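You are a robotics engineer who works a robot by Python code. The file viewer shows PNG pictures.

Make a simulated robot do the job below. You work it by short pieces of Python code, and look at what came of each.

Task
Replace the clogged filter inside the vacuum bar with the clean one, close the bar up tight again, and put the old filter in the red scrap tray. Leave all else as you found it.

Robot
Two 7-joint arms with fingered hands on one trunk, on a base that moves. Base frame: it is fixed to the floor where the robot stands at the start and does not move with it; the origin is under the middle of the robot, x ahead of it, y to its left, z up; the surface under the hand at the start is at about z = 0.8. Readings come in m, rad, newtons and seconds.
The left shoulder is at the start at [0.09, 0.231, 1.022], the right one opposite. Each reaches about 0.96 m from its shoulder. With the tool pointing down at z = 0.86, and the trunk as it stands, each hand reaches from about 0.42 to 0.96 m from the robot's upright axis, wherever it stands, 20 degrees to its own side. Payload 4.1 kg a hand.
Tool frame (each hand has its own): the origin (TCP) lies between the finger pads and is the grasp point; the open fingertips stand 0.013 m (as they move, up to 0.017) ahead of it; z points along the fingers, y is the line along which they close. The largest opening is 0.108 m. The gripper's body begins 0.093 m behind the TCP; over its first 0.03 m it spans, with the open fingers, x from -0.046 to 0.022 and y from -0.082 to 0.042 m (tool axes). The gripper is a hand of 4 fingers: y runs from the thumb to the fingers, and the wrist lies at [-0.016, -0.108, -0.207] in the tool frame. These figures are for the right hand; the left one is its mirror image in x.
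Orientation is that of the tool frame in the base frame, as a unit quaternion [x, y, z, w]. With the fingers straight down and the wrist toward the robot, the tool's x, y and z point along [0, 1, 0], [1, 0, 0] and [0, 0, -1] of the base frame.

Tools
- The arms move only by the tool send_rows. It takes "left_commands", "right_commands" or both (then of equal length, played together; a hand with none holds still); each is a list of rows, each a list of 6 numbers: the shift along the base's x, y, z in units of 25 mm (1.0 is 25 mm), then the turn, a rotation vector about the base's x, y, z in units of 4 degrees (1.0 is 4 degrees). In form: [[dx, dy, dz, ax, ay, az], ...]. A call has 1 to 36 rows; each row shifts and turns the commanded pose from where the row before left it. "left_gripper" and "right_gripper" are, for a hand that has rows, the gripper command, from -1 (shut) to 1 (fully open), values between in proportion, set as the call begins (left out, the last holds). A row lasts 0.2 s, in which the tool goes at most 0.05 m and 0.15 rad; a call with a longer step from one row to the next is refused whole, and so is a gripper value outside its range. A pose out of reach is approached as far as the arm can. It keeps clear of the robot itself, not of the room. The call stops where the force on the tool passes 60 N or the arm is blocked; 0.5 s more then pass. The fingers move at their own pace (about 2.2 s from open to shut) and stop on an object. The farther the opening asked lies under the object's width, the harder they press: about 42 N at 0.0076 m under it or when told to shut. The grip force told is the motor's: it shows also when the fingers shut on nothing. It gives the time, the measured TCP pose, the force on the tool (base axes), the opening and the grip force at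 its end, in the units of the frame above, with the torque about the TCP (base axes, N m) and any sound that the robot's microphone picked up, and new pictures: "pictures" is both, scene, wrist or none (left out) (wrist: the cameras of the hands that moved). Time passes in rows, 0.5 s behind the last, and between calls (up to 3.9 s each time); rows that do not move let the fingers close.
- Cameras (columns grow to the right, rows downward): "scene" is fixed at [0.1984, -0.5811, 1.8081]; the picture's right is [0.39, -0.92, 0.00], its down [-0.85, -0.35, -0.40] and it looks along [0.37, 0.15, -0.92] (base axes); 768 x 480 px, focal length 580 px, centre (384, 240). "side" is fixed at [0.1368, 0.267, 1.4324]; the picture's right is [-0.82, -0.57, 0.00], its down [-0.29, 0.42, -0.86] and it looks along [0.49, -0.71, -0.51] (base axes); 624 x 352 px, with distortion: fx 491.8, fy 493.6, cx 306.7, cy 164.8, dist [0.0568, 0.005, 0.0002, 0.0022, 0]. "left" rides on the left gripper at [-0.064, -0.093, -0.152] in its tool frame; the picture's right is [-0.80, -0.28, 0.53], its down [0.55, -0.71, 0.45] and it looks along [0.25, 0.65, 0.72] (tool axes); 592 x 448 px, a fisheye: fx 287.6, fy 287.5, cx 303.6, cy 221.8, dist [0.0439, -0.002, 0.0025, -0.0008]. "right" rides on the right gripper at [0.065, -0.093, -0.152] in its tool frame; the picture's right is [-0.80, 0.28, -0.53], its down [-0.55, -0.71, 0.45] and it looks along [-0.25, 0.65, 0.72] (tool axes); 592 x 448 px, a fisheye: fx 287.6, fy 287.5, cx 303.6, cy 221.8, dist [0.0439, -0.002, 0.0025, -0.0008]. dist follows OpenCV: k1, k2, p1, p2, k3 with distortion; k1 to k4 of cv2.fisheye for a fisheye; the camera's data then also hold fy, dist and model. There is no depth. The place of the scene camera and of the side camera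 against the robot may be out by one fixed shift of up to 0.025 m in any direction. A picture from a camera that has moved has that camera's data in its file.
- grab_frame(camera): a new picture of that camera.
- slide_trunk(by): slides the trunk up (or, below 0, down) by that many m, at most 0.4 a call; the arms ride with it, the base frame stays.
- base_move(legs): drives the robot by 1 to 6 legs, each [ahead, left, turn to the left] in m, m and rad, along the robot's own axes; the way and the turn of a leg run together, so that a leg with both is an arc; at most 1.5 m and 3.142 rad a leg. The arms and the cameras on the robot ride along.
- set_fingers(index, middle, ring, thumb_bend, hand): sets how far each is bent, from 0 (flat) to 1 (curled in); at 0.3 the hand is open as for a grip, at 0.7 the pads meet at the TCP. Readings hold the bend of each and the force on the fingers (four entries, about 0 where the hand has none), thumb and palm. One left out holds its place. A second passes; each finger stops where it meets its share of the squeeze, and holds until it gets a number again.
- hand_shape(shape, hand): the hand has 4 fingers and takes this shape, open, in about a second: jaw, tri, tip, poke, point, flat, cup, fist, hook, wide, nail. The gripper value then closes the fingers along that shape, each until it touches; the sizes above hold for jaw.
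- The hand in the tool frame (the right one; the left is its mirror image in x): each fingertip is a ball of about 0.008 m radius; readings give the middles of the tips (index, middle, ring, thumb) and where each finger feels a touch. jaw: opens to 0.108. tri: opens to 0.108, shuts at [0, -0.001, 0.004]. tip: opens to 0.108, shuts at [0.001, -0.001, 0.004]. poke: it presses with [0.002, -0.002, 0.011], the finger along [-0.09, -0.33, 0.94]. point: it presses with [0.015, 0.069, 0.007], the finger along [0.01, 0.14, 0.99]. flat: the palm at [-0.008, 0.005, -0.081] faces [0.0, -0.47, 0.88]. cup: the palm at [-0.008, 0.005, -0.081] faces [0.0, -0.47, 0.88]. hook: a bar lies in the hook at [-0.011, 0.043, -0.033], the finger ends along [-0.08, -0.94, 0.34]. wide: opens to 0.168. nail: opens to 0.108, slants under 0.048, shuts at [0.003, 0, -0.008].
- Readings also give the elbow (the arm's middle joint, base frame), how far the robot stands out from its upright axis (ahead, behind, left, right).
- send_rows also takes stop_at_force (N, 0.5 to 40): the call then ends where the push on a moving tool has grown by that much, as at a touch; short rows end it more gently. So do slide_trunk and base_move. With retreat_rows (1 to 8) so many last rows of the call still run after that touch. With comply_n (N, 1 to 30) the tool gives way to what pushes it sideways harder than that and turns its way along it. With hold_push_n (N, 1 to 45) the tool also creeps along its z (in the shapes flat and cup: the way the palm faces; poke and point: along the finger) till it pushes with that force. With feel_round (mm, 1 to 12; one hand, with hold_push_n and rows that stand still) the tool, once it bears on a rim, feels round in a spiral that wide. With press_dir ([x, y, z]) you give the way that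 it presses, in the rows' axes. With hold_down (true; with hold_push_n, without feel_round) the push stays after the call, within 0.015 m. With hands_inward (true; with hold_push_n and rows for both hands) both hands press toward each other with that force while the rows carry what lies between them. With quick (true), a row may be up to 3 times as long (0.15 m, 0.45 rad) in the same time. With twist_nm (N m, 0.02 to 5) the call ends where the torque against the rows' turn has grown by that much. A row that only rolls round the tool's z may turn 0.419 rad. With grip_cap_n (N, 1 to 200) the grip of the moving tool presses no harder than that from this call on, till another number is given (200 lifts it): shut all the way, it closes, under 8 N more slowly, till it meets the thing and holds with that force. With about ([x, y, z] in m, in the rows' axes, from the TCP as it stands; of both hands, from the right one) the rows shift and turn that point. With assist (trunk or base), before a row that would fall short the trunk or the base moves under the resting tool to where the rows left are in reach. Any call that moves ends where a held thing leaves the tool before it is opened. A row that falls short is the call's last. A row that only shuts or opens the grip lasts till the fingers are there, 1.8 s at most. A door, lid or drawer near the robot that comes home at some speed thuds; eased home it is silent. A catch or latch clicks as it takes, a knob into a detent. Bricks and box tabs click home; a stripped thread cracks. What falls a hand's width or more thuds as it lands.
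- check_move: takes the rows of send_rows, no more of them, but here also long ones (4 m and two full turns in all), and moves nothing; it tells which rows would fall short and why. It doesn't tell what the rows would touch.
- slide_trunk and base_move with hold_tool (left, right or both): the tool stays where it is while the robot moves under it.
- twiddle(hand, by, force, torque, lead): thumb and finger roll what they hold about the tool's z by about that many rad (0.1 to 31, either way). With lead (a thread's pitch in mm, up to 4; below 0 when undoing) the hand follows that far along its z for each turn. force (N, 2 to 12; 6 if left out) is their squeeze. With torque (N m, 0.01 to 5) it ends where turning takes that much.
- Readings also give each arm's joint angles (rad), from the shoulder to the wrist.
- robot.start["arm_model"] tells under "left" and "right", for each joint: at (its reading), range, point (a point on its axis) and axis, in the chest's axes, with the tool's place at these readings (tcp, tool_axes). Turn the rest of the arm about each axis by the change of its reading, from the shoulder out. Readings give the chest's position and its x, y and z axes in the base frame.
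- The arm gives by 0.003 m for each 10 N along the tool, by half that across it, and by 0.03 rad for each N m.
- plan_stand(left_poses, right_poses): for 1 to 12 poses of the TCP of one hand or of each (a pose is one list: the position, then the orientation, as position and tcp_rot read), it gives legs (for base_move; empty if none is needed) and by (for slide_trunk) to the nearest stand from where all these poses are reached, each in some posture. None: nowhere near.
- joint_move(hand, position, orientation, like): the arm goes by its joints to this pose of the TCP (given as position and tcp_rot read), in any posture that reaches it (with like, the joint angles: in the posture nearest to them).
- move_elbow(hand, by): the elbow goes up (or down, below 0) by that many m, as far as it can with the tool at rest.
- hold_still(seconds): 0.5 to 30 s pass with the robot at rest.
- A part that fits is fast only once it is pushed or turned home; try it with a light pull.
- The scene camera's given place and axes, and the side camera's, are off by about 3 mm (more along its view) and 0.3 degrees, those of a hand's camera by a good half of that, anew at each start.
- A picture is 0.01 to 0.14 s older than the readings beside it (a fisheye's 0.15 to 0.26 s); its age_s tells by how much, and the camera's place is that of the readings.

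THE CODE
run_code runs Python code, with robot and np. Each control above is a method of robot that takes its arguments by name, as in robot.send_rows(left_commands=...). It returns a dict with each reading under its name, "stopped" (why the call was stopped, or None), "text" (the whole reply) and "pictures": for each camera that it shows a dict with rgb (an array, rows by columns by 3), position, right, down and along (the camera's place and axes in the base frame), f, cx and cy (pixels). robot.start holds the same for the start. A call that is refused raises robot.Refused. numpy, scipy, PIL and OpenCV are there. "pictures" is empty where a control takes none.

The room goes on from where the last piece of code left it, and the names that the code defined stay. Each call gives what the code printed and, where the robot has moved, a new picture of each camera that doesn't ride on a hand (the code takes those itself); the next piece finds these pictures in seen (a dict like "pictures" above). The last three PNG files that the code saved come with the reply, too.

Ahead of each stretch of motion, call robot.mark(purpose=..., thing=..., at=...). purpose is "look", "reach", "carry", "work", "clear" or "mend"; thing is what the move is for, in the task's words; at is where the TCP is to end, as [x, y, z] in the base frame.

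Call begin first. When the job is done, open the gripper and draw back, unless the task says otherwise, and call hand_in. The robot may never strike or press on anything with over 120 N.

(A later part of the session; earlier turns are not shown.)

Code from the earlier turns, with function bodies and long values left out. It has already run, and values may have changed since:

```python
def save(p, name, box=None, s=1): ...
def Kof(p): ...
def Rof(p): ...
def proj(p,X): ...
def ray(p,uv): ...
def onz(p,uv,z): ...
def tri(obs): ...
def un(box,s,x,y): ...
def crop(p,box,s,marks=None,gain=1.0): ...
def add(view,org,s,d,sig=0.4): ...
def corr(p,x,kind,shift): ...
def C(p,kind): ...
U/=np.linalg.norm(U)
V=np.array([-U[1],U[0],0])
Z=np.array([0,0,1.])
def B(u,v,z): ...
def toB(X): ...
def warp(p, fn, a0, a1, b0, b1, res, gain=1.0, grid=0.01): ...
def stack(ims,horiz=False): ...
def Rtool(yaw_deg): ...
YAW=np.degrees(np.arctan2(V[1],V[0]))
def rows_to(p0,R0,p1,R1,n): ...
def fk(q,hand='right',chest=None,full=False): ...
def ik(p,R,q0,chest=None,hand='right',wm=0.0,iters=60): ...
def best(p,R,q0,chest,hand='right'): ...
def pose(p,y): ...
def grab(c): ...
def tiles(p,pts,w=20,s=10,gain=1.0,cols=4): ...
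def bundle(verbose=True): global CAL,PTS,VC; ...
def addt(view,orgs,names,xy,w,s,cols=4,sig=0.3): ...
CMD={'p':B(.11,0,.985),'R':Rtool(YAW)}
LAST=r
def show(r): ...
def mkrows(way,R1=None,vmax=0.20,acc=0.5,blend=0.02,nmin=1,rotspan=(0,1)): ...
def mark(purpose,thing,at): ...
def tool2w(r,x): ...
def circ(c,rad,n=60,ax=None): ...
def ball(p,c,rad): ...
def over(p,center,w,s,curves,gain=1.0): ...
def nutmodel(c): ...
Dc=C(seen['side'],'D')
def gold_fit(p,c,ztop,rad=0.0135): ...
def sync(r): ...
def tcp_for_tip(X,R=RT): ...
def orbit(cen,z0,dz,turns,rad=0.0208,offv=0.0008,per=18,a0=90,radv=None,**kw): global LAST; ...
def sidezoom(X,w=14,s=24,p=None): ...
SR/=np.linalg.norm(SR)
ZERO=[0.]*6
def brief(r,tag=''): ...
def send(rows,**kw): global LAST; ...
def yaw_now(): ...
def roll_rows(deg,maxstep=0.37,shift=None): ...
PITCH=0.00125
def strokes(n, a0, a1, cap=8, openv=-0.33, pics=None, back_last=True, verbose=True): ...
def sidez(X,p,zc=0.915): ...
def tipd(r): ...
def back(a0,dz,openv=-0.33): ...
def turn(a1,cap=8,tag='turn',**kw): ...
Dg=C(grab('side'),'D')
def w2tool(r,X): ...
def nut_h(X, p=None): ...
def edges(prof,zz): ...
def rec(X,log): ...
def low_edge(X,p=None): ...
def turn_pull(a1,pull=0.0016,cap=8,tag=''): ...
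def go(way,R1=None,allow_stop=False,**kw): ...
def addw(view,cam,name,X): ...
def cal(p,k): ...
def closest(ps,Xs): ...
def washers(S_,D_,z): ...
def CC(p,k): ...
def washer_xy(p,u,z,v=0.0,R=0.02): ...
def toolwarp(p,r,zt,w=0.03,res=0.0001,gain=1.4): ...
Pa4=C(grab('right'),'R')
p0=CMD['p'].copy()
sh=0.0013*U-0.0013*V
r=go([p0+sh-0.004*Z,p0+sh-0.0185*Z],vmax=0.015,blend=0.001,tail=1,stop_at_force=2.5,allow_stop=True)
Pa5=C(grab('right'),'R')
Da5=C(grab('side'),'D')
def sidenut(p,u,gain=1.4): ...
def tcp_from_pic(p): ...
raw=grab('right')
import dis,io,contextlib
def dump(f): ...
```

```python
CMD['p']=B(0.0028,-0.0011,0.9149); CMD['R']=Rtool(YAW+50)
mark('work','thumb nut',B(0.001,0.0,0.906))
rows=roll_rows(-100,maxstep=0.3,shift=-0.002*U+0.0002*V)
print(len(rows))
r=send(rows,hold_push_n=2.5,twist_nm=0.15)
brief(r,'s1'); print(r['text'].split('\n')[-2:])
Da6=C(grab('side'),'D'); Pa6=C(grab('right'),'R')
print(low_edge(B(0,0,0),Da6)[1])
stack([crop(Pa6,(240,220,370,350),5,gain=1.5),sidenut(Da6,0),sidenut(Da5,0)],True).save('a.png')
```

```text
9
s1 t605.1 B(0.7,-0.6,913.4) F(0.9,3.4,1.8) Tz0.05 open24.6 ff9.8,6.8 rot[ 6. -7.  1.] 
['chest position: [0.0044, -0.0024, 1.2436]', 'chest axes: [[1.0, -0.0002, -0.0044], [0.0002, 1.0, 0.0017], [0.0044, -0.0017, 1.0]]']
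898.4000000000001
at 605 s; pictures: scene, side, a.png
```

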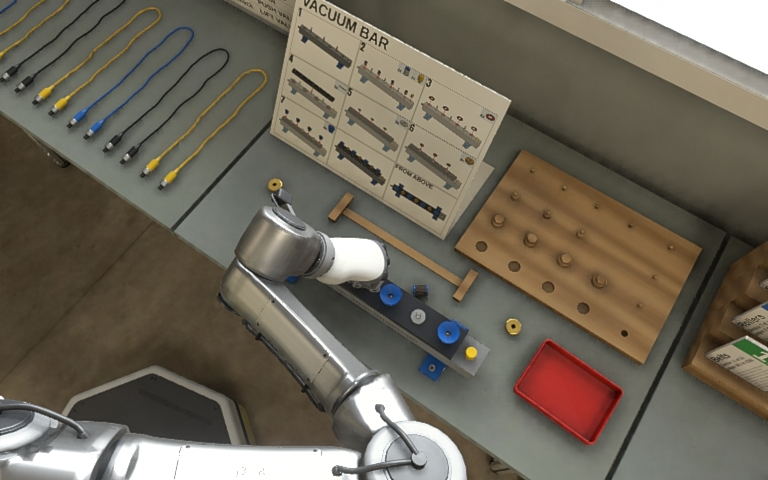

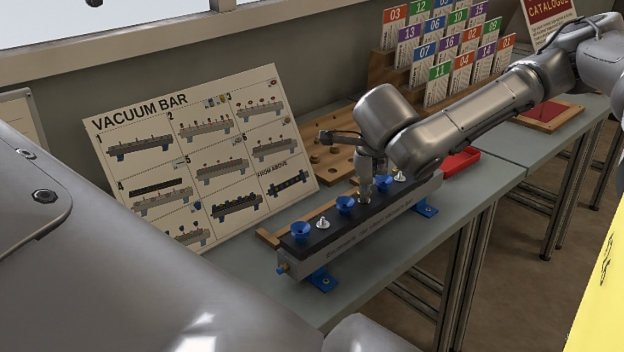

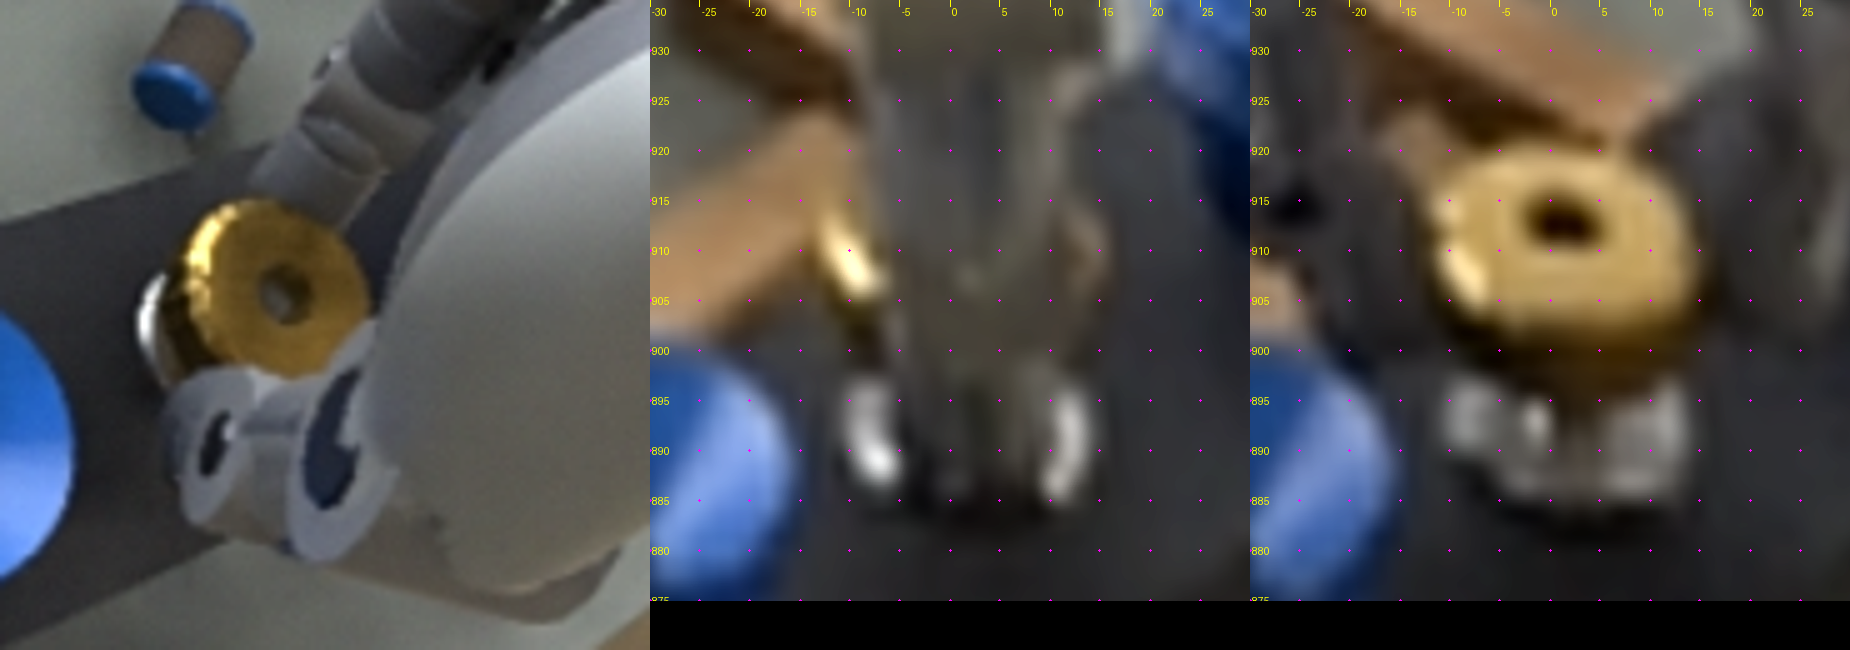

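```python
c=toB(CMD['p']); print(c)
CMD['p']=B(c[0],c[1],0.9130)
def back2(a0,target,openv=-0.33):
    r=send([ZERO]+roll_rows(a0-yaw_now(),shift=target-CMD['p']),right_gripper=openv)
    if r['stopped'] or np.linalg.norm(r['right_force'])>6:
        brief(r,'ABORT back'); raise RuntimeError('back')
    return r
def cw(a1,cap=8,tag='cw',dz=None,**kw):
    ang=a1-yaw_now()
    if dz is None: dz=PITCH*ang/360
    r=send([ZERO]+roll_rows(ang,shift=dz*Z),right_gripper=-1.0,grip_cap_n=cap,**kw)
    brief(r,tag+' td%.1f'%(tipd(r)*1000))
    if np.linalg.norm(r['right_force'])>12 or not (0.035<tipd(r)<0.043): raise RuntimeError('check')
    return r
def hole_z(p,u):
    # height of the nut top from the centroid of the bright top face
    res=0.0001
    im=np.array(warp(p,lambda a,b:B(u,0,0)+a*SR+b*Z,-0.008,0.010,0.893,0.926,res,grid=1)).astype(float)
    y=(im[...,0]+im[...,1])/2-im[...,2]*0.5
    prof=y[25:,:].mean(1) ; zz=0.926-res*(np.arange(len(prof))+25)
    return zz,prof
hist=[]
z=0.9105
for i in range(2):
    r=back2(50,B(0.001,0.0005,z))
    Dk=C(grab('side'),'D'); hist.append(Dk); print('   low edge',low_edge(B(0,0,0),Dk)[1])
    r=cw(-50,tag=f's{i+2}',twist_nm=0.15,hold_push_n=2) if i==0 else cw(-50,tag=f's{i+2}',twist_nm=0.15)
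    if r['stopped']: break
    if i==0:
        c=toB(CMD['p']); CMD['p']=B(c[0],c[1],toB(np.array(r['right_position']))[2]-0.0003)
    z-=0.00035
stack([sidenut(Da5,0)]+[sidenut(h,0) for h in hist],True).save('a.png')
```

```text
[ 0.0008 -0.0009  0.9149]
   low edge 900.3000000000001
s2 td37.7 t612.3 B(0.4,-0.6,907.7) F(3.5,3.1,3.3) Tz0.03 open23.3 ff9.8,5.3 rot[ 6. -7.  0.] 
   low edge 901.5000000000001
s3 td38.8 t618.8 B(1.1,0.2,907.9) F(2.1,3.1,0.4) Tz0.07 open22.1 ff8.9,5.0 rot[  2. -10.   1.]
at 619 s; pictures: scene, side, a.png
```

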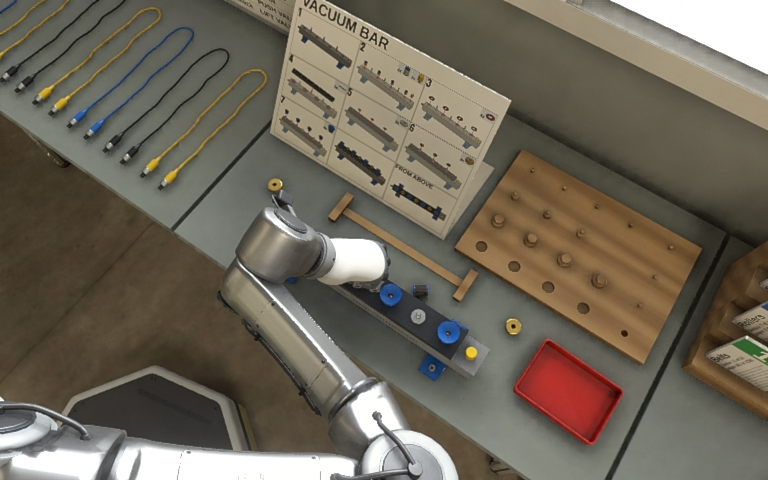

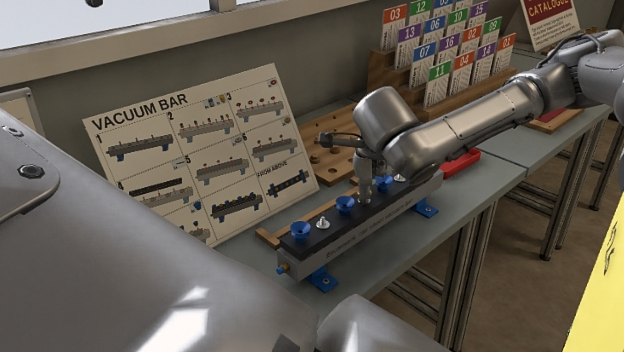

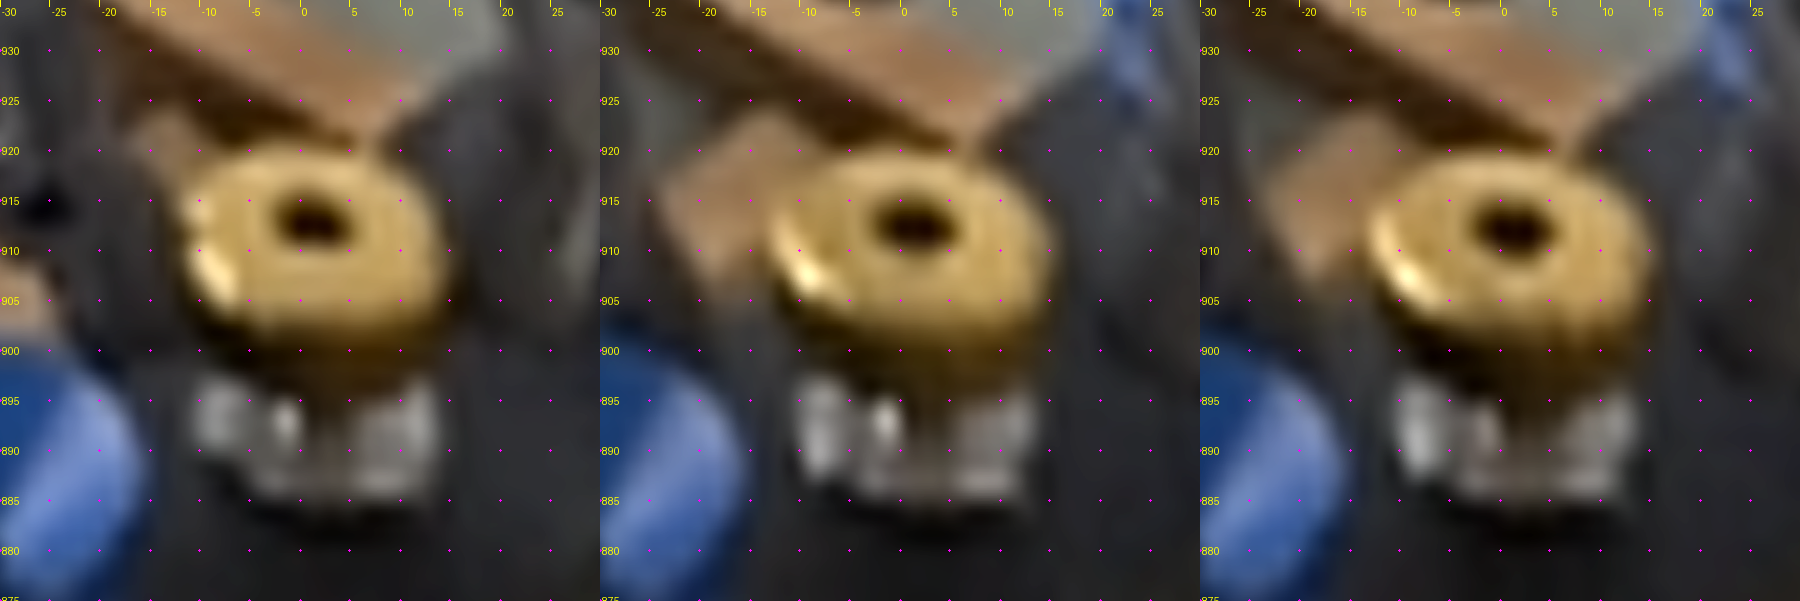

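```python
c=toB(CMD['p']); CMD['p']=B(c[0],c[1],0.9081)
def cw(a1,cap=8,tag='cw',lat=(0.0005,0.0006),**kw):
    ang=a1-yaw_now()
    sh=PITCH*ang/360*Z+(lat[0]*U+lat[1]*V)*abs(ang)/100
    r=send([ZERO]+roll_rows(ang,shift=sh),right_gripper=-1.0,grip_cap_n=cap,**kw)
    brief(r,tag+' td%.1f'%(tipd(r)*1000))
    if np.linalg.norm(r['right_force'])>14 or not (0.034<tipd(r)<0.043): raise RuntimeError('check')
    return r
def face_z(p,u):
    res=0.0001
    im=np.array(warp(p,lambda a,b:B(u,0,0)+a*SR+b*Z,-0.005,0.008,0.892,0.925,res,grid=1)).astype(float)
    y=(im[...,0]+im[...,1])/2
    prof=y[:,30:].mean(1); zz=0.925-res*np.arange(len(prof))
    hi=np.percentile(prof[20:],80); lo=prof[zz<0.899].min()
    idx=np.where((prof>0.5*(hi+lo))&(zz>0.8955))[0]
    return zz[idx[-1]]*1000
print([round(face_z(h,0),1) for h in [Da5]+hist], round(face_z(Dc,0),1))
z=0.9098
for i in range(8):
    r=back2(50,B(0.001,0.0005,z))
    Dk=C(grab('side'),'D'); hist.append(Dk); print('   face',round(face_z(Dk,0),1))
    r=cw(-50,tag=f's{i+4}',twist_nm=0.13)
    if r['stopped']: break
    z-=0.00035
stack([sidenut(h,0) for h in (hist[2],hist[-1],Dc)],True).save('a.png')
```

```text
[np.float64(902.9), np.float64(902.6), np.float64(902.6)] 897.8
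   face 901.9
s4 td37.5 t625.1 B(0.8,1.3,909.2) F(1.5,6.3,-0.4) Tz0.03 open22.1 ff10.3,5.6 rot[  1. -10.  -4.] 
   face 901.4
s5 td38.2 t632.1 B(0.2,1.7,909.9) F(2.4,2.7,0.1) Tz0.04 open19.8 ff10.0,5.9 rot[  5. -11.  -2.] 
   face 901.1
s6 td38.2 t638.8 B(1.0,1.5,909.1) F(1.0,2.6,-0.1) Tz0.03 open21.7 ff8.1,5.1 rot[  5. -13.  -4.] 
   face 900.9
s7 td39.4 t644.4 B(2.0,2.4,910.3) F(2.7,3.1,-0.6) Tz0.01 open22.1 ff9.6,5.8 rot[ 4. -9. -2.] 
   face 900.8
s8 td37.8 t650.1 B(0.3,2.7,910.0) F(1.9,2.0,0.6) Tz0.01 open23.2 ff8.4,5.2 rot[ 4. -7. -2.] 
   face 900.4
s9 td37.8 t655.5 B(0.6,1.5,909.2) F(2.4,4.6,-0.2) Tz0.04 open22.7 ff9.4,4.9 rot[  5. -11.   1.] 
   face 899.9
s10 td38.0 t661.9 B(0.4,2.5,909.7) F(1.7,2.6,0.0) Tz0.01 open21.5 ff8.1,4.8 rot[  1. -14.  -4.] 
   face 899.5
s11 td38.7 t667.8 B(1.5,1.8,909.1) F(1.6,2.9,0.1) Tz0.00 open22.0 ff8.1,5.3 rot[ 4. -7.  5.]
at 668 s; pictures: scene, side, a.png
```

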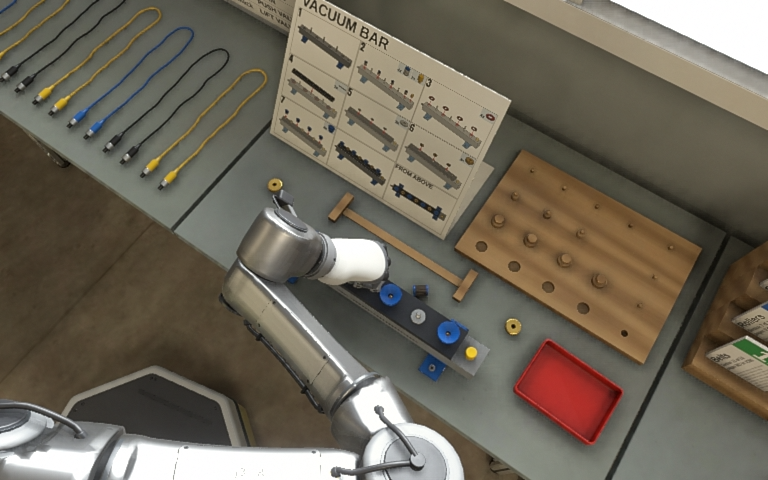

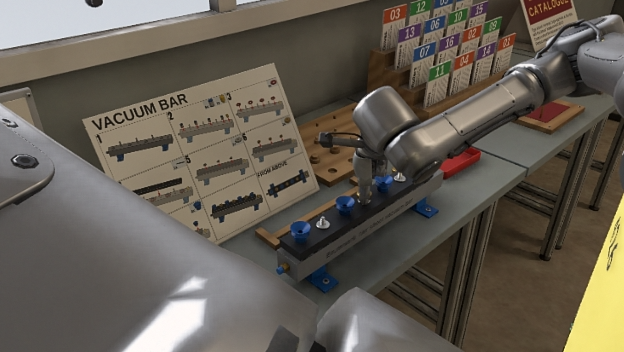

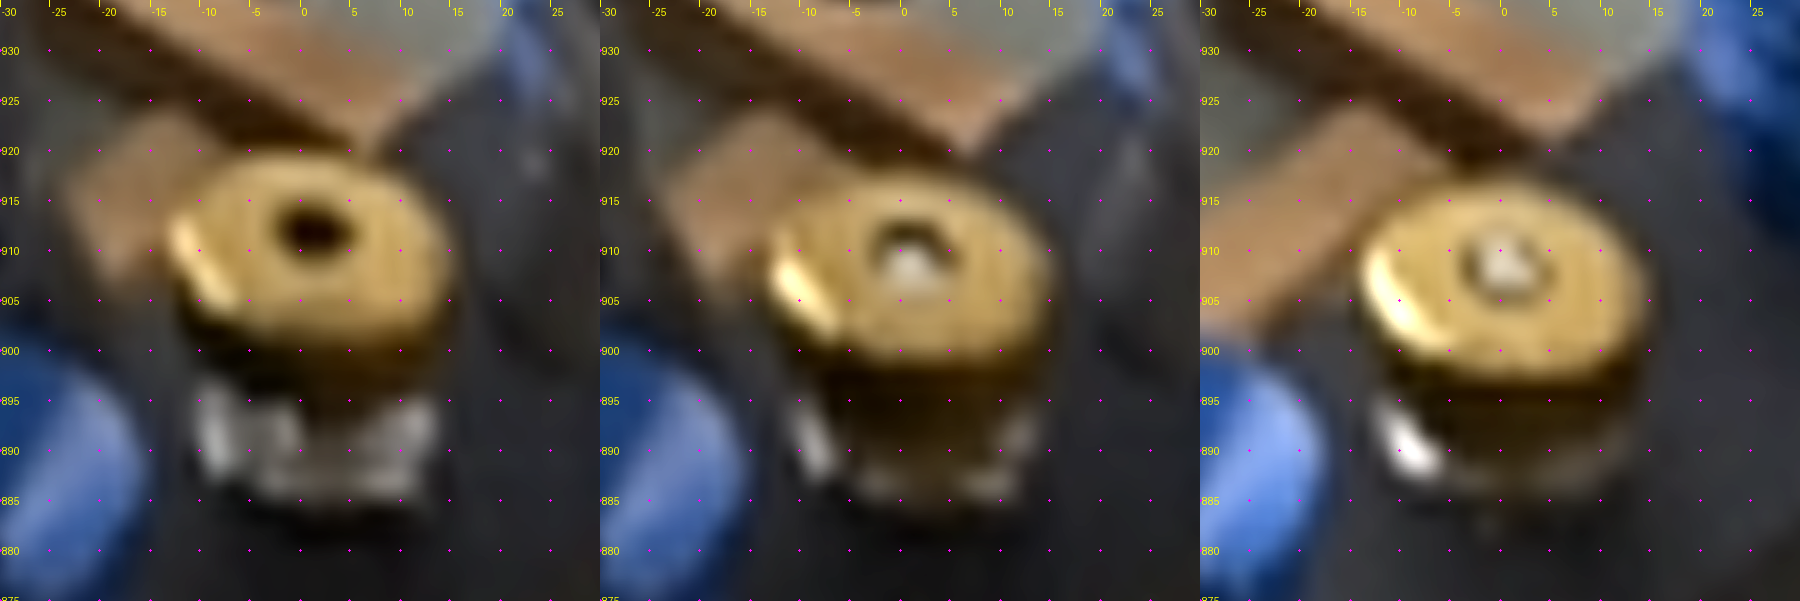

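```python
z=0.9065
for i in range(7):
    r=back2(50,B(0.001,0.0005,z))
    Dk=C(grab('side'),'D'); hist.append(Dk); print('   face',round(face_z(Dk,0),1))
    r=cw(-50,tag=f's{i+12}',twist_nm=0.12,cap=10)
    if r['stopped'] or abs(r['right_wrist_torque'][2])>0.11: break
    z=max(z-0.00035,0.905)
print(yaw_now(), r['right_wrist_torque'])
Pk=C(grab('right'),'R')
stack([sidenut(h,0) for h in (hist[-1],Dg if not np.allclose(Dg['position'],[0.1368,0.267,1.4324]) else C(Dg,'D'))]+[crop(Pk,(240,220,370,350),5,gain=1.5)],True).save('a.png')
```

```text
face 899.2
s12 td39.3 t673.2 B(1.4,1.4,907.8) F(2.9,0.7,1.3) Tz0.01 open23.9 ff9.7,6.8 rot[ 6. -7. -4.] 
   face 898.9
s13 td38.3 t679.6 B(0.5,2.6,907.5) F(2.9,4.4,1.4) Tz0.04 open23.3 ff10.7,5.6 rot[ 4. -7.  0.] 
   face 898.4
s14 td38.0 t685.8 B(0.5,1.3,906.3) F(3.4,0.3,0.3) Tz0.01 open20.9 ff11.0,8.2 rot[ 2. -8.  0.] 
   face 898.1
s15 td37.3 t692.4 B(0.3,1.0,907.3) F(4.4,1.1,-0.3) Tz0.01 open22.9 ff10.6,6.1 rot[ 3. -5.  3.] 
   face 897.6
s16 td33.8 t698.9 B(-4.6,5.4,907.1) F(-4.2,7.3,-1.4) Tz0.09 open20.8 ff11.8,6.5 rot[0. 0. 0.] stopped in row 8 (right hand): the torque grew by the amount asked; the commanded pose is now the measured one stopped in row 8 (right hand): the torque grew by the amount asked; the commanded pose is now the measured one
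Traceback (most recent call last):
  File "code105", line 5, in <module>
    r=cw(-50,tag=f's{i+12}',twist_nm=0.12,cap=10)
  File "code104", line 7, in cw
    if np.linalg.norm(r['right_force'])>14 or not (0.034<tipd(r)<0.043): raise RuntimeError('check')
                                                                         ^^^^^^^^^^^^^^^^^^^^^^^^^^^
RuntimeError: check
at 699 s; pictures: scene, side
```

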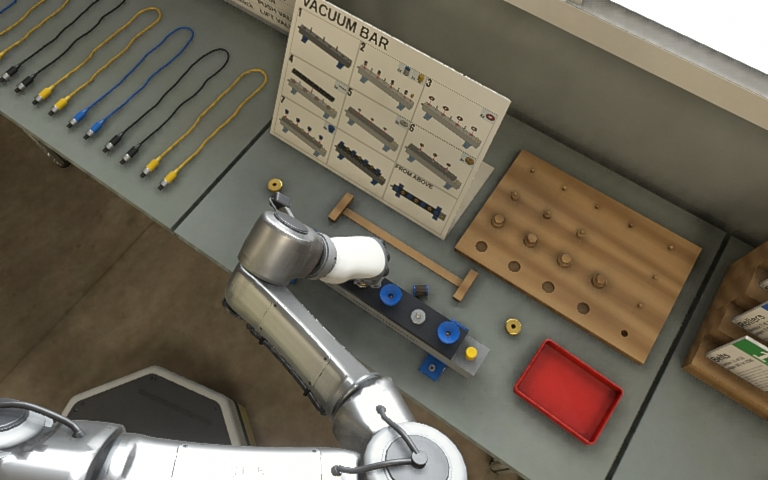

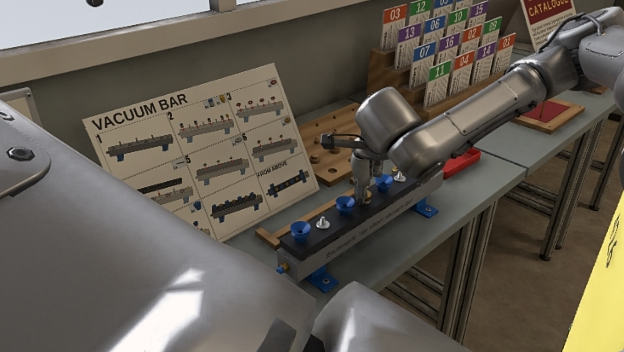

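```python
r=LAST
print(yaw_now(), r['right_wrist_torque'], np.degrees((CMD['R']*Rtool(YAW+yaw_now()).inv()).as_rotvec()))
print([l for l in r['text'].split('\n') if 'touch' in l or 'sound' in l or 'tips' in l])
Pk=C(grab('right'),'R'); Dk=C(grab('side'),'D')
stack([sidenut(hist[-1],0),sidenut(Dk,0),crop(Pk,(240,220,370,350),5,gain=1.5)],True).save('a.png')
```

```text
-45.926098520292285 [0.03, 0.03, 0.09] [ 1.0762 -1.2389 -0.0035]
['left_fingertips: [[-0.0094, 0.0609, 0.0043], [0.0105, 0.062, 0.0041], [0.0277, 0.0618, -0.0006], [0.0069, -0.0615, 0.0021]]', 'right_fingertips: [[0.0027, 0.0165, 0.0035], [-0.0101, -0.0028, -0.0635], [-0.0275, -0.0046, -0.0714], [0.0001, -0.0172, 0.003]]', 'right_touch: [[-0.0016, 0.0123, 0.004], -, -, [-0.0036, -0.0114, 0.0023]]']
at 699 s; pictures: a.png
```

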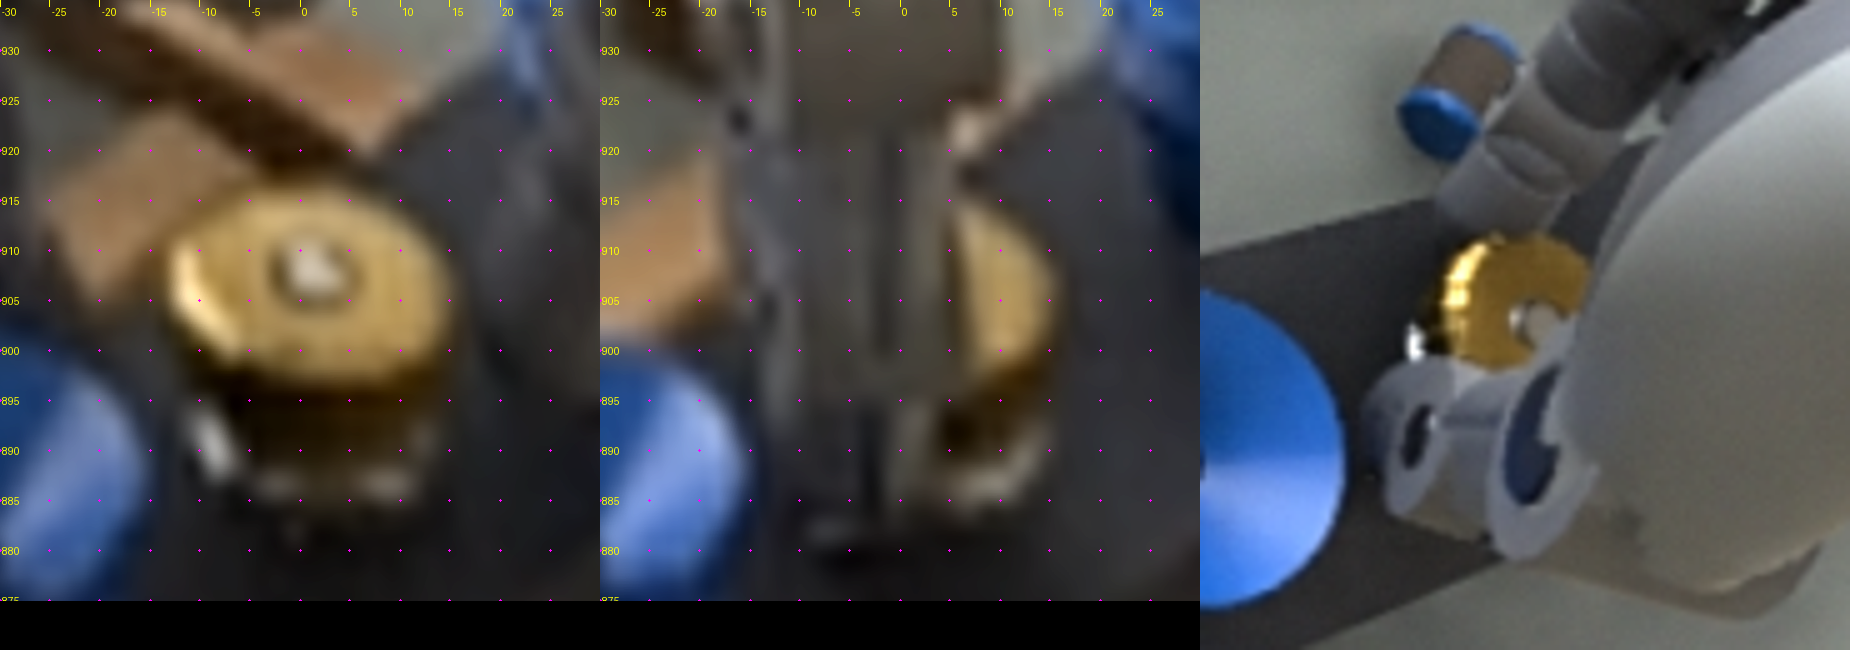

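```python
def recenter(a0,target,openv=-0.33,n=5):
    p0=CMD['p'].copy(); R0=CMD['R']; R1=Rtool(YAW+a0)
    rv=(R1*R0.inv()).as_rotvec()
    n=max(n,int(np.ceil(np.linalg.norm(rv)*1.35/0.14)))
    t=np.linspace(0,1,n+1); s=0.3*t+0.7*t*t*(3-2*t)
    rows=[list(ZERO)]+[list((target-p0)*d/0.025)+list(rv*d/np.radians(4)) for d in np.diff(s)]
    rows=[[float(x) for x in row] for row in rows]
    r=send(rows,right_gripper=openv)
    if r['stopped']: brief(r,'STOP'); raise RuntimeError('recenter')
    return r
r=recenter(10,B(0.001,0.0007,0.9055)); brief(r,'re')
Dk=C(grab('side'),'D'); Pk=C(grab('right'),'R'); print(face_z(Dk,0))
stack([sidenut(hist[-1],0),sidenut(Dk,0),toolwarp(Pk,r,-0.002)],True).save('a.png')
```

```text
re t703.8 B(2.0,-0.2,905.1) F(0.2,0.1,0.5) Tz-0.03 open38.5 ff0.1,0.1 rot[-11.  -3.   1.] 
897.4000000000001
at 704 s; pictures: scene, side, a.png
```

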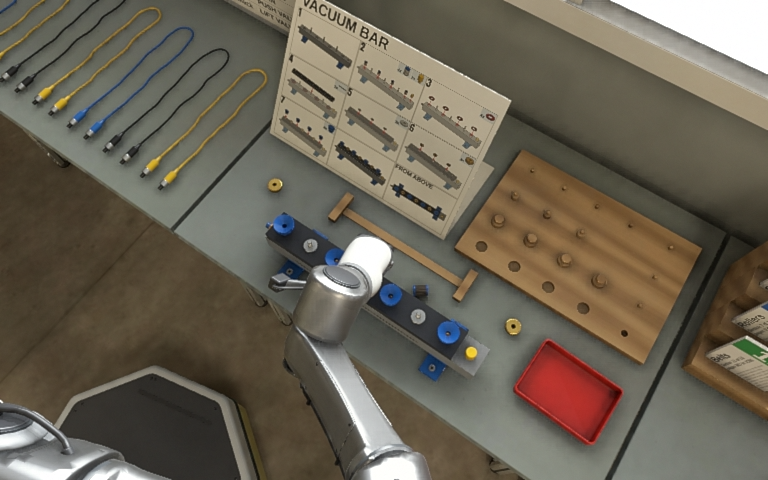

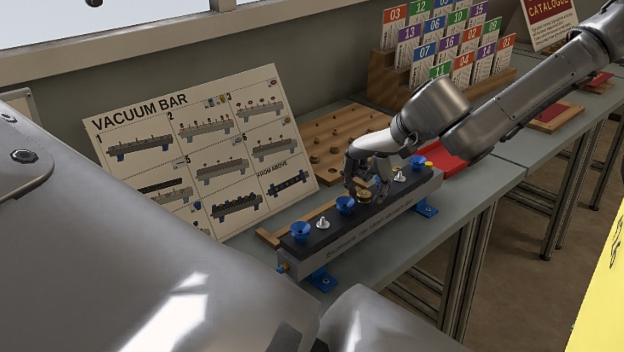

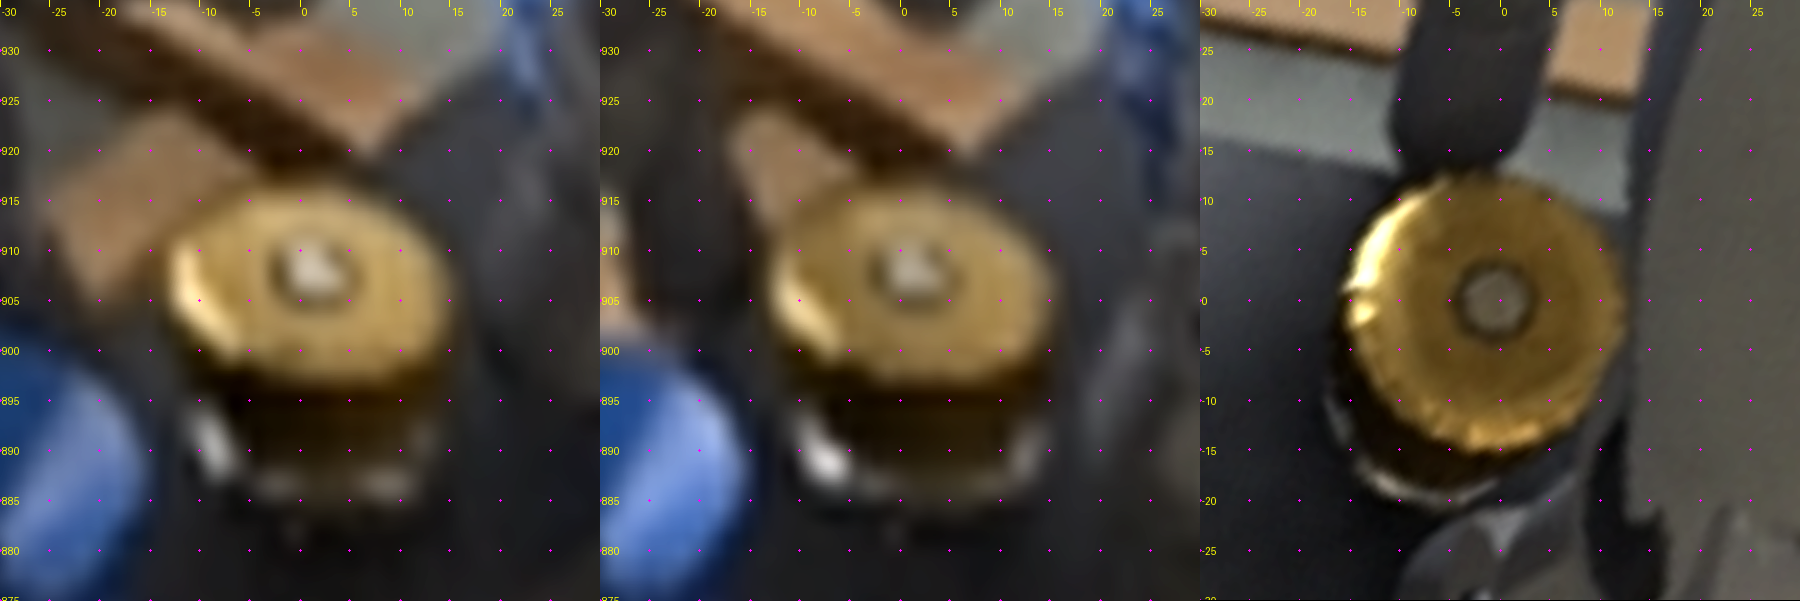

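```python
def meanT(r):
    return r['right_wrist_torque'][2]
def slow(deg,step=2.5,**kw):
    n=int(round(abs(deg)/step))
    rows=[[0.0,0.0,0.0,0.0,0.0,float(deg/n/4)]]*n
    return send(rows,**kw)
r=send([ZERO],right_gripper=-1.0,grip_cap_n=18); brief(r,'grip')
pics=[C(grab('right'),'R')]; rs=[r]
for i in range(4):
    r=slow(-8,step=2,twist_nm=0.25); brief(r,'y%.0f td%.1f'%(yaw_now(),tipd(r)*1000)); print('    ',r['right_touch'] if 'right_touch' in r else None)
    pics.append(C(grab('right'),'R')); rs.append(r)
    if r['stopped'] or abs(meanT(r))>0.22: break
stack([warp(p,lambda a,b:B(a,b,0.9075),-0.02,0.02,-0.02,0.02,0.0001,gain=1.6,grid=0.005) for p in pics],True).save('a.png')
```

```text
grip t706.3 B(2.0,0.3,905.2) F(-0.4,1.4,0.1) Tz0.09 open24.5 ff15.8,14.6 rot[-10.  -4.   1.] 
y2 td37.3 t707.6 B(2.5,-0.7,906.1) F(1.7,0.3,0.8) Tz0.01 open24.4 ff15.2,13.6 rot[-3. -3.  3.] 
     [[0.0013, 0.0153, 0.0051], None, None, [-0.001, -0.0128, 0.0037]]
y-6 td37.6 t708.9 B(2.3,-1.0,906.5) F(-0.6,4.2,-0.4) Tz0.09 open24.5 ff17.7,13.3 rot[-10.   3.   2.] 
     [[-0.0005, 0.0149, 0.0044], None, None, [-0.0014, -0.0126, 0.003]]
y-14 td37.6 t710.2 B(1.6,-0.5,905.9) F(0.1,3.5,1.1) Tz0.15 open23.8 ff17.8,14.3 rot[-3.  1. 11.] 
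     [[-0.0007, 0.015, 0.0046], None, None, [0.0005, -0.0125, 0.0032]]
y-22 td37.6 t711.5 B(1.8,-0.5,906.0) F(0.6,2.8,0.1) Tz0.21 open23.8 ff18.4,15.4 rot[-5. -3. 11.] 
     [[-0.0003, 0.0149, 0.0042], None, None, [-0.0001, -0.0133, 0.0033]]
at 711 s; pictures: scene, side, a.png
```

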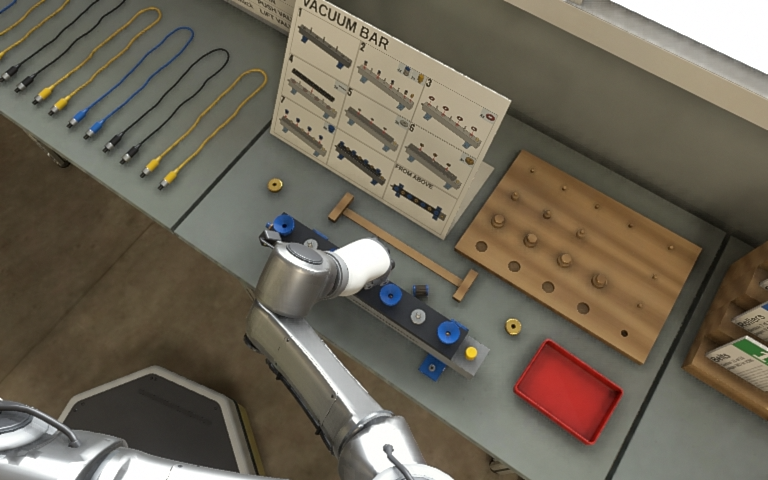

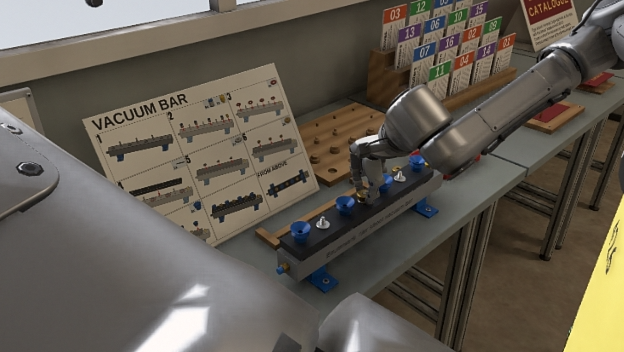

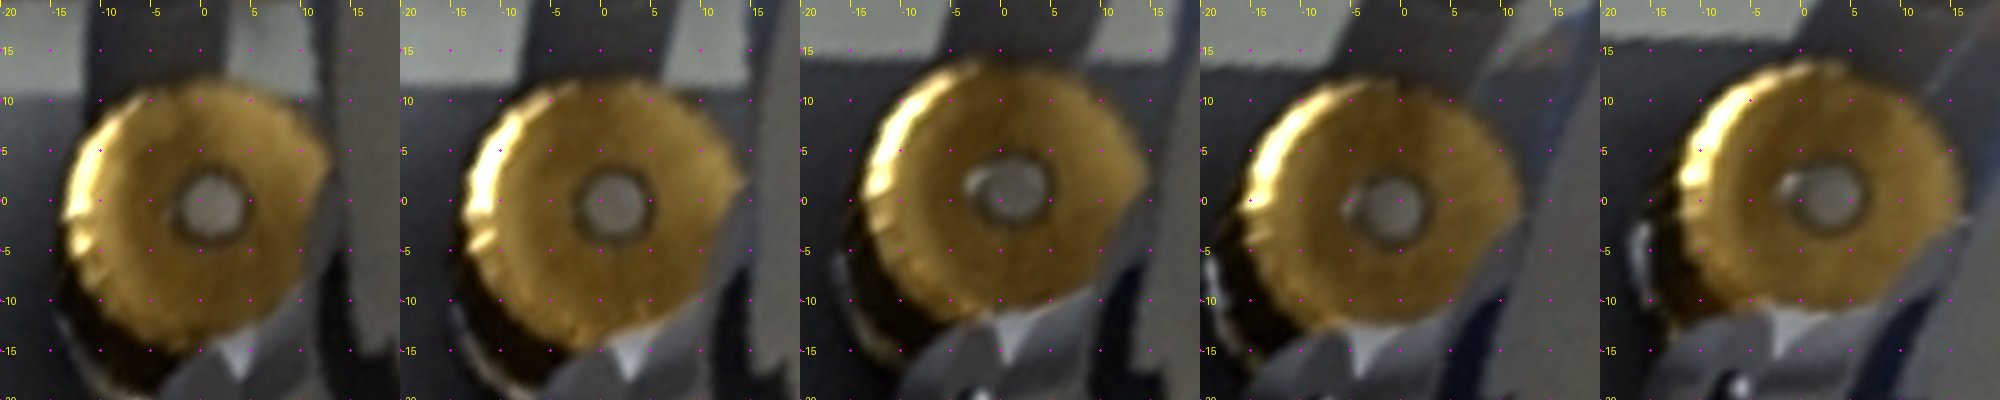

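```python
for q in rs: print(q['right_fingertips'][0],q['right_fingertips'][3],q['right_wrist_torque'])
for i in range(2):
    r=slow(-7,step=1.75,twist_nm=0.12); brief(r,'y%.0f td%.1f'%(yaw_now(),tipd(r)*1000)); print('    ',r['right_touch'],r['right_fingertips'][0],r['right_fingertips'][3],[l for l in r['text'].split('\n') if 'sound' in l or 'hear' in l])
    pics.append(C(grab('right'),'R')); rs.append(r)
    if r['stopped'] or abs(meanT(r))>0.28: break
stack([crop(p,(265,245,335,315),6,gain=1.8) for p in pics[3:]],True).save('a.png')
```

```text
[-0.0009, 0.0193, 0.0044] [-0.0015, -0.018, 0.0041] [0.0, -0.03, 0.09]
[-0.0009, 0.0193, 0.0044] [-0.0015, -0.018, 0.0041] [0.02, 0.0, 0.01]
[-0.0009, 0.0193, 0.0044] [-0.0005, -0.0183, 0.0029] [-0.03, -0.06, 0.09]
[-0.0009, 0.0193, 0.0044] [-0.0005, -0.0183, 0.0029] [0.02, -0.06, 0.15]
[-0.0009, 0.0193, 0.0044] [-0.001, -0.0183, 0.0037] [-0.02, -0.02, 0.21]
y-29 td37.6 t712.8 B(1.7,-0.4,906.2) F(1.3,2.7,0.4) Tz0.23 open23.7 ff18.5,15.9 rot[-3.  3.  6.] 
     [[-0.0014, 0.0154, 0.0036], None, None, [0.0, -0.0132, 0.0028]] [-0.0009, 0.0193, 0.0044] [-0.001, -0.0183, 0.0037] []
y-36 td37.6 t714.1 B(1.7,-0.6,906.0) F(-0.2,4.5,0.0) Tz0.27 open23.8 ff20.0,15.8 rot[-1.  2. 10.] 
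     [[-0.0003, 0.0152, 0.0041], None, None, [0.0004, -0.0128, 0.0025]] [-0.0009, 0.0193, 0.0044] [-0.001, -0.0183, 0.0037] []
at 714 s; pictures: scene, side, a.png
```

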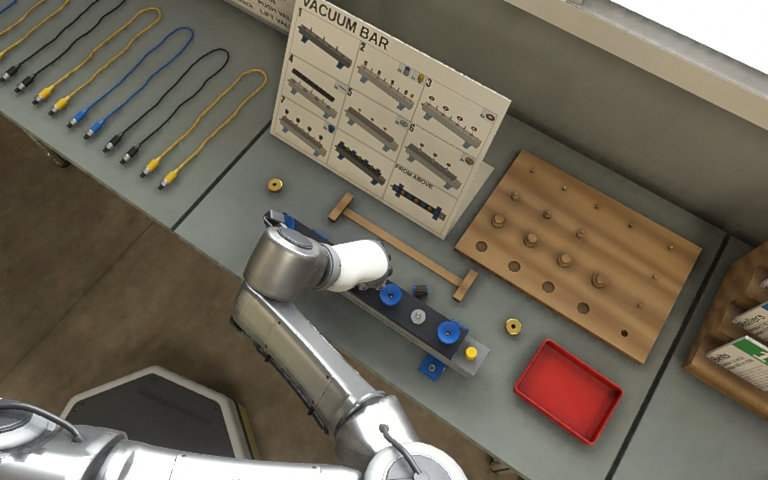

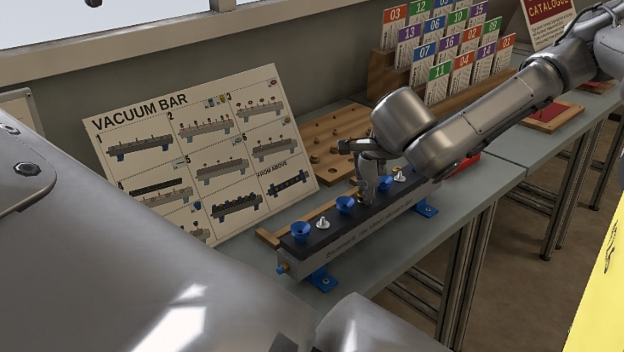

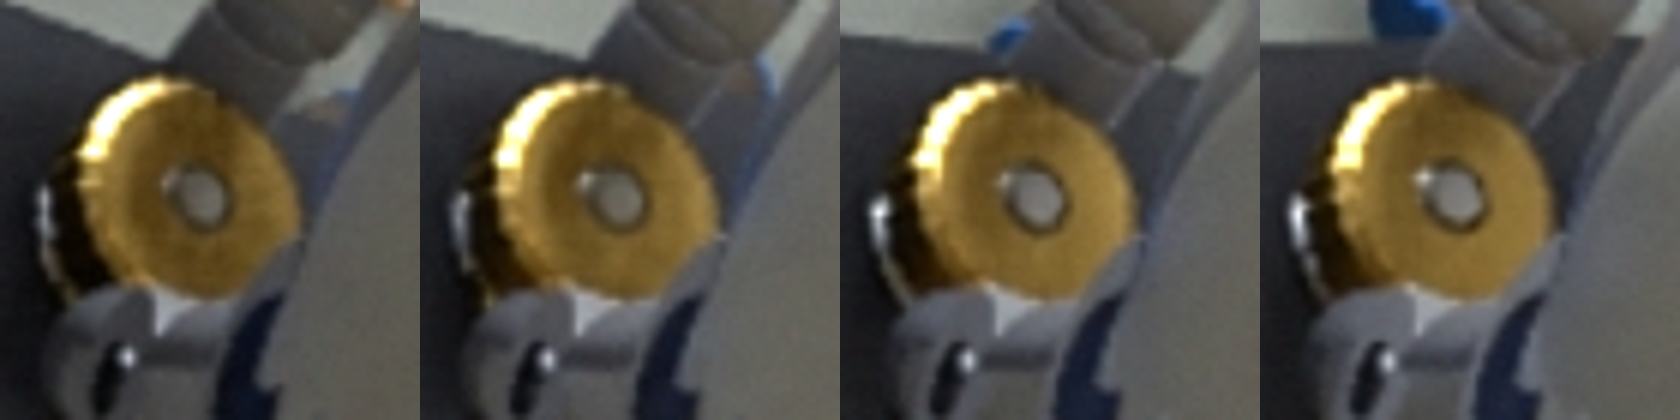

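```python
r=send([ZERO],right_gripper=-0.45); brief(r,'open')
r=send([ZERO]+[[0,0,0,0,0,-0.33]]*3+[ZERO]*3,right_gripper=-1.0,grip_cap_n=18); brief(r,'y%.0f td%.1f'%(yaw_now(),tipd(r)*1000))
print([l for l in r['text'].split('\n') if 'mean' in l or 'sound' in l or 'torque' in l or 'touch' in l])
```

```text
open t716.2 B(1.4,-0.4,905.9) F(0.1,-0.1,-0.5) Tz-0.02 open29.3 ff0.1,0.0 rot[-1.  2. 19.] 
y-40 td38.2 t718.7 B(3.2,-2.1,905.9) F(4.6,-1.4,0.5) Tz0.09 open23.8 ff14.8,14.5 rot[-3.  3.  3.] 
['left_mean force: [0.25, -0.31, 0.0]', 'left_wrist_torque: [0.04, -0.04, 0.01]', 'right_mean force: [-1.88, -3.54, -0.04]', 'right_wrist_torque: [-0.03, 0.01, 0.09]', 'right_touch: [[0.0018, 0.0142, 0.0038], -, -, [0.0013, -0.012, 0.0031]]']
at 719 s; pictures: scene, side
```

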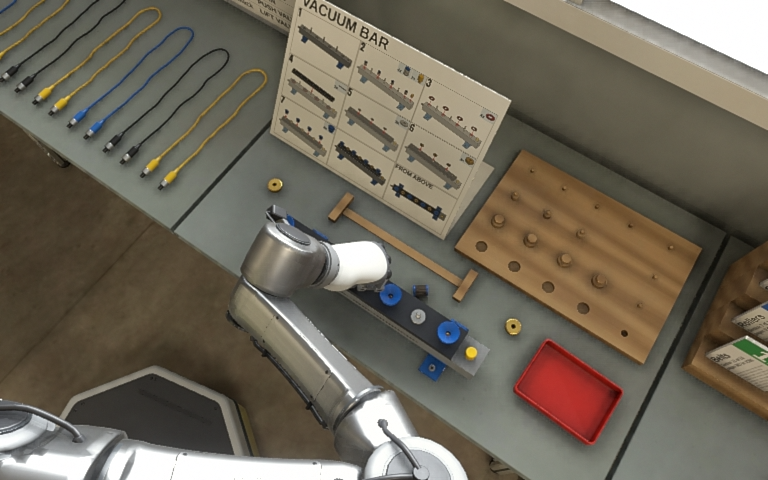

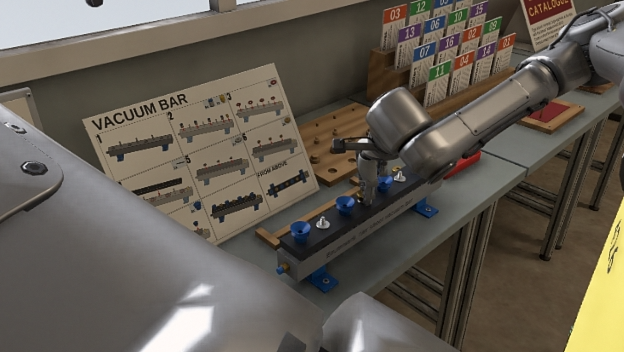

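```python
for i in range(2):
    r=slow(-5,step=1.25,twist_nm=0.25); brief(r,'y%.0f td%.1f'%(yaw_now(),tipd(r)*1000)); print('    ',r['right_touch'],r['right_fingertips'][0],r['right_fingertips'][3],r['right_wrist_torque'])
    if r['stopped'] or abs(meanT(r))>0.27: break
```

```text
y-45 td38.2 t720.0 B(3.5,-2.6,905.5) F(5.3,-2.8,2.0) Tz0.14 open23.7 ff14.7,15.6 rot[-2.  8.  6.] 
     [[0.0019, 0.0141, 0.004], None, None, [0.0009, -0.0127, 0.0038]] [0.0004, 0.0193, 0.0042] [0.0, -0.0189, 0.0029] [-0.01, 0.02, 0.14]
y-50 td35.8 t721.3 B(3.4,-2.3,904.7) F(5.4,-4.4,-0.1) Tz0.16 open23.8 ff15.3,17.7 rot[-5. 11.  4.] 
     [[0.0005, 0.014, 0.0047], None, None, [0.0024, -0.0131, 0.0026]] [0.0, 0.018, 0.0044] [-0.0009, -0.0178, 0.0028] [-0.02, -0.01, 0.16]
at 721 s; pictures: scene, side
```

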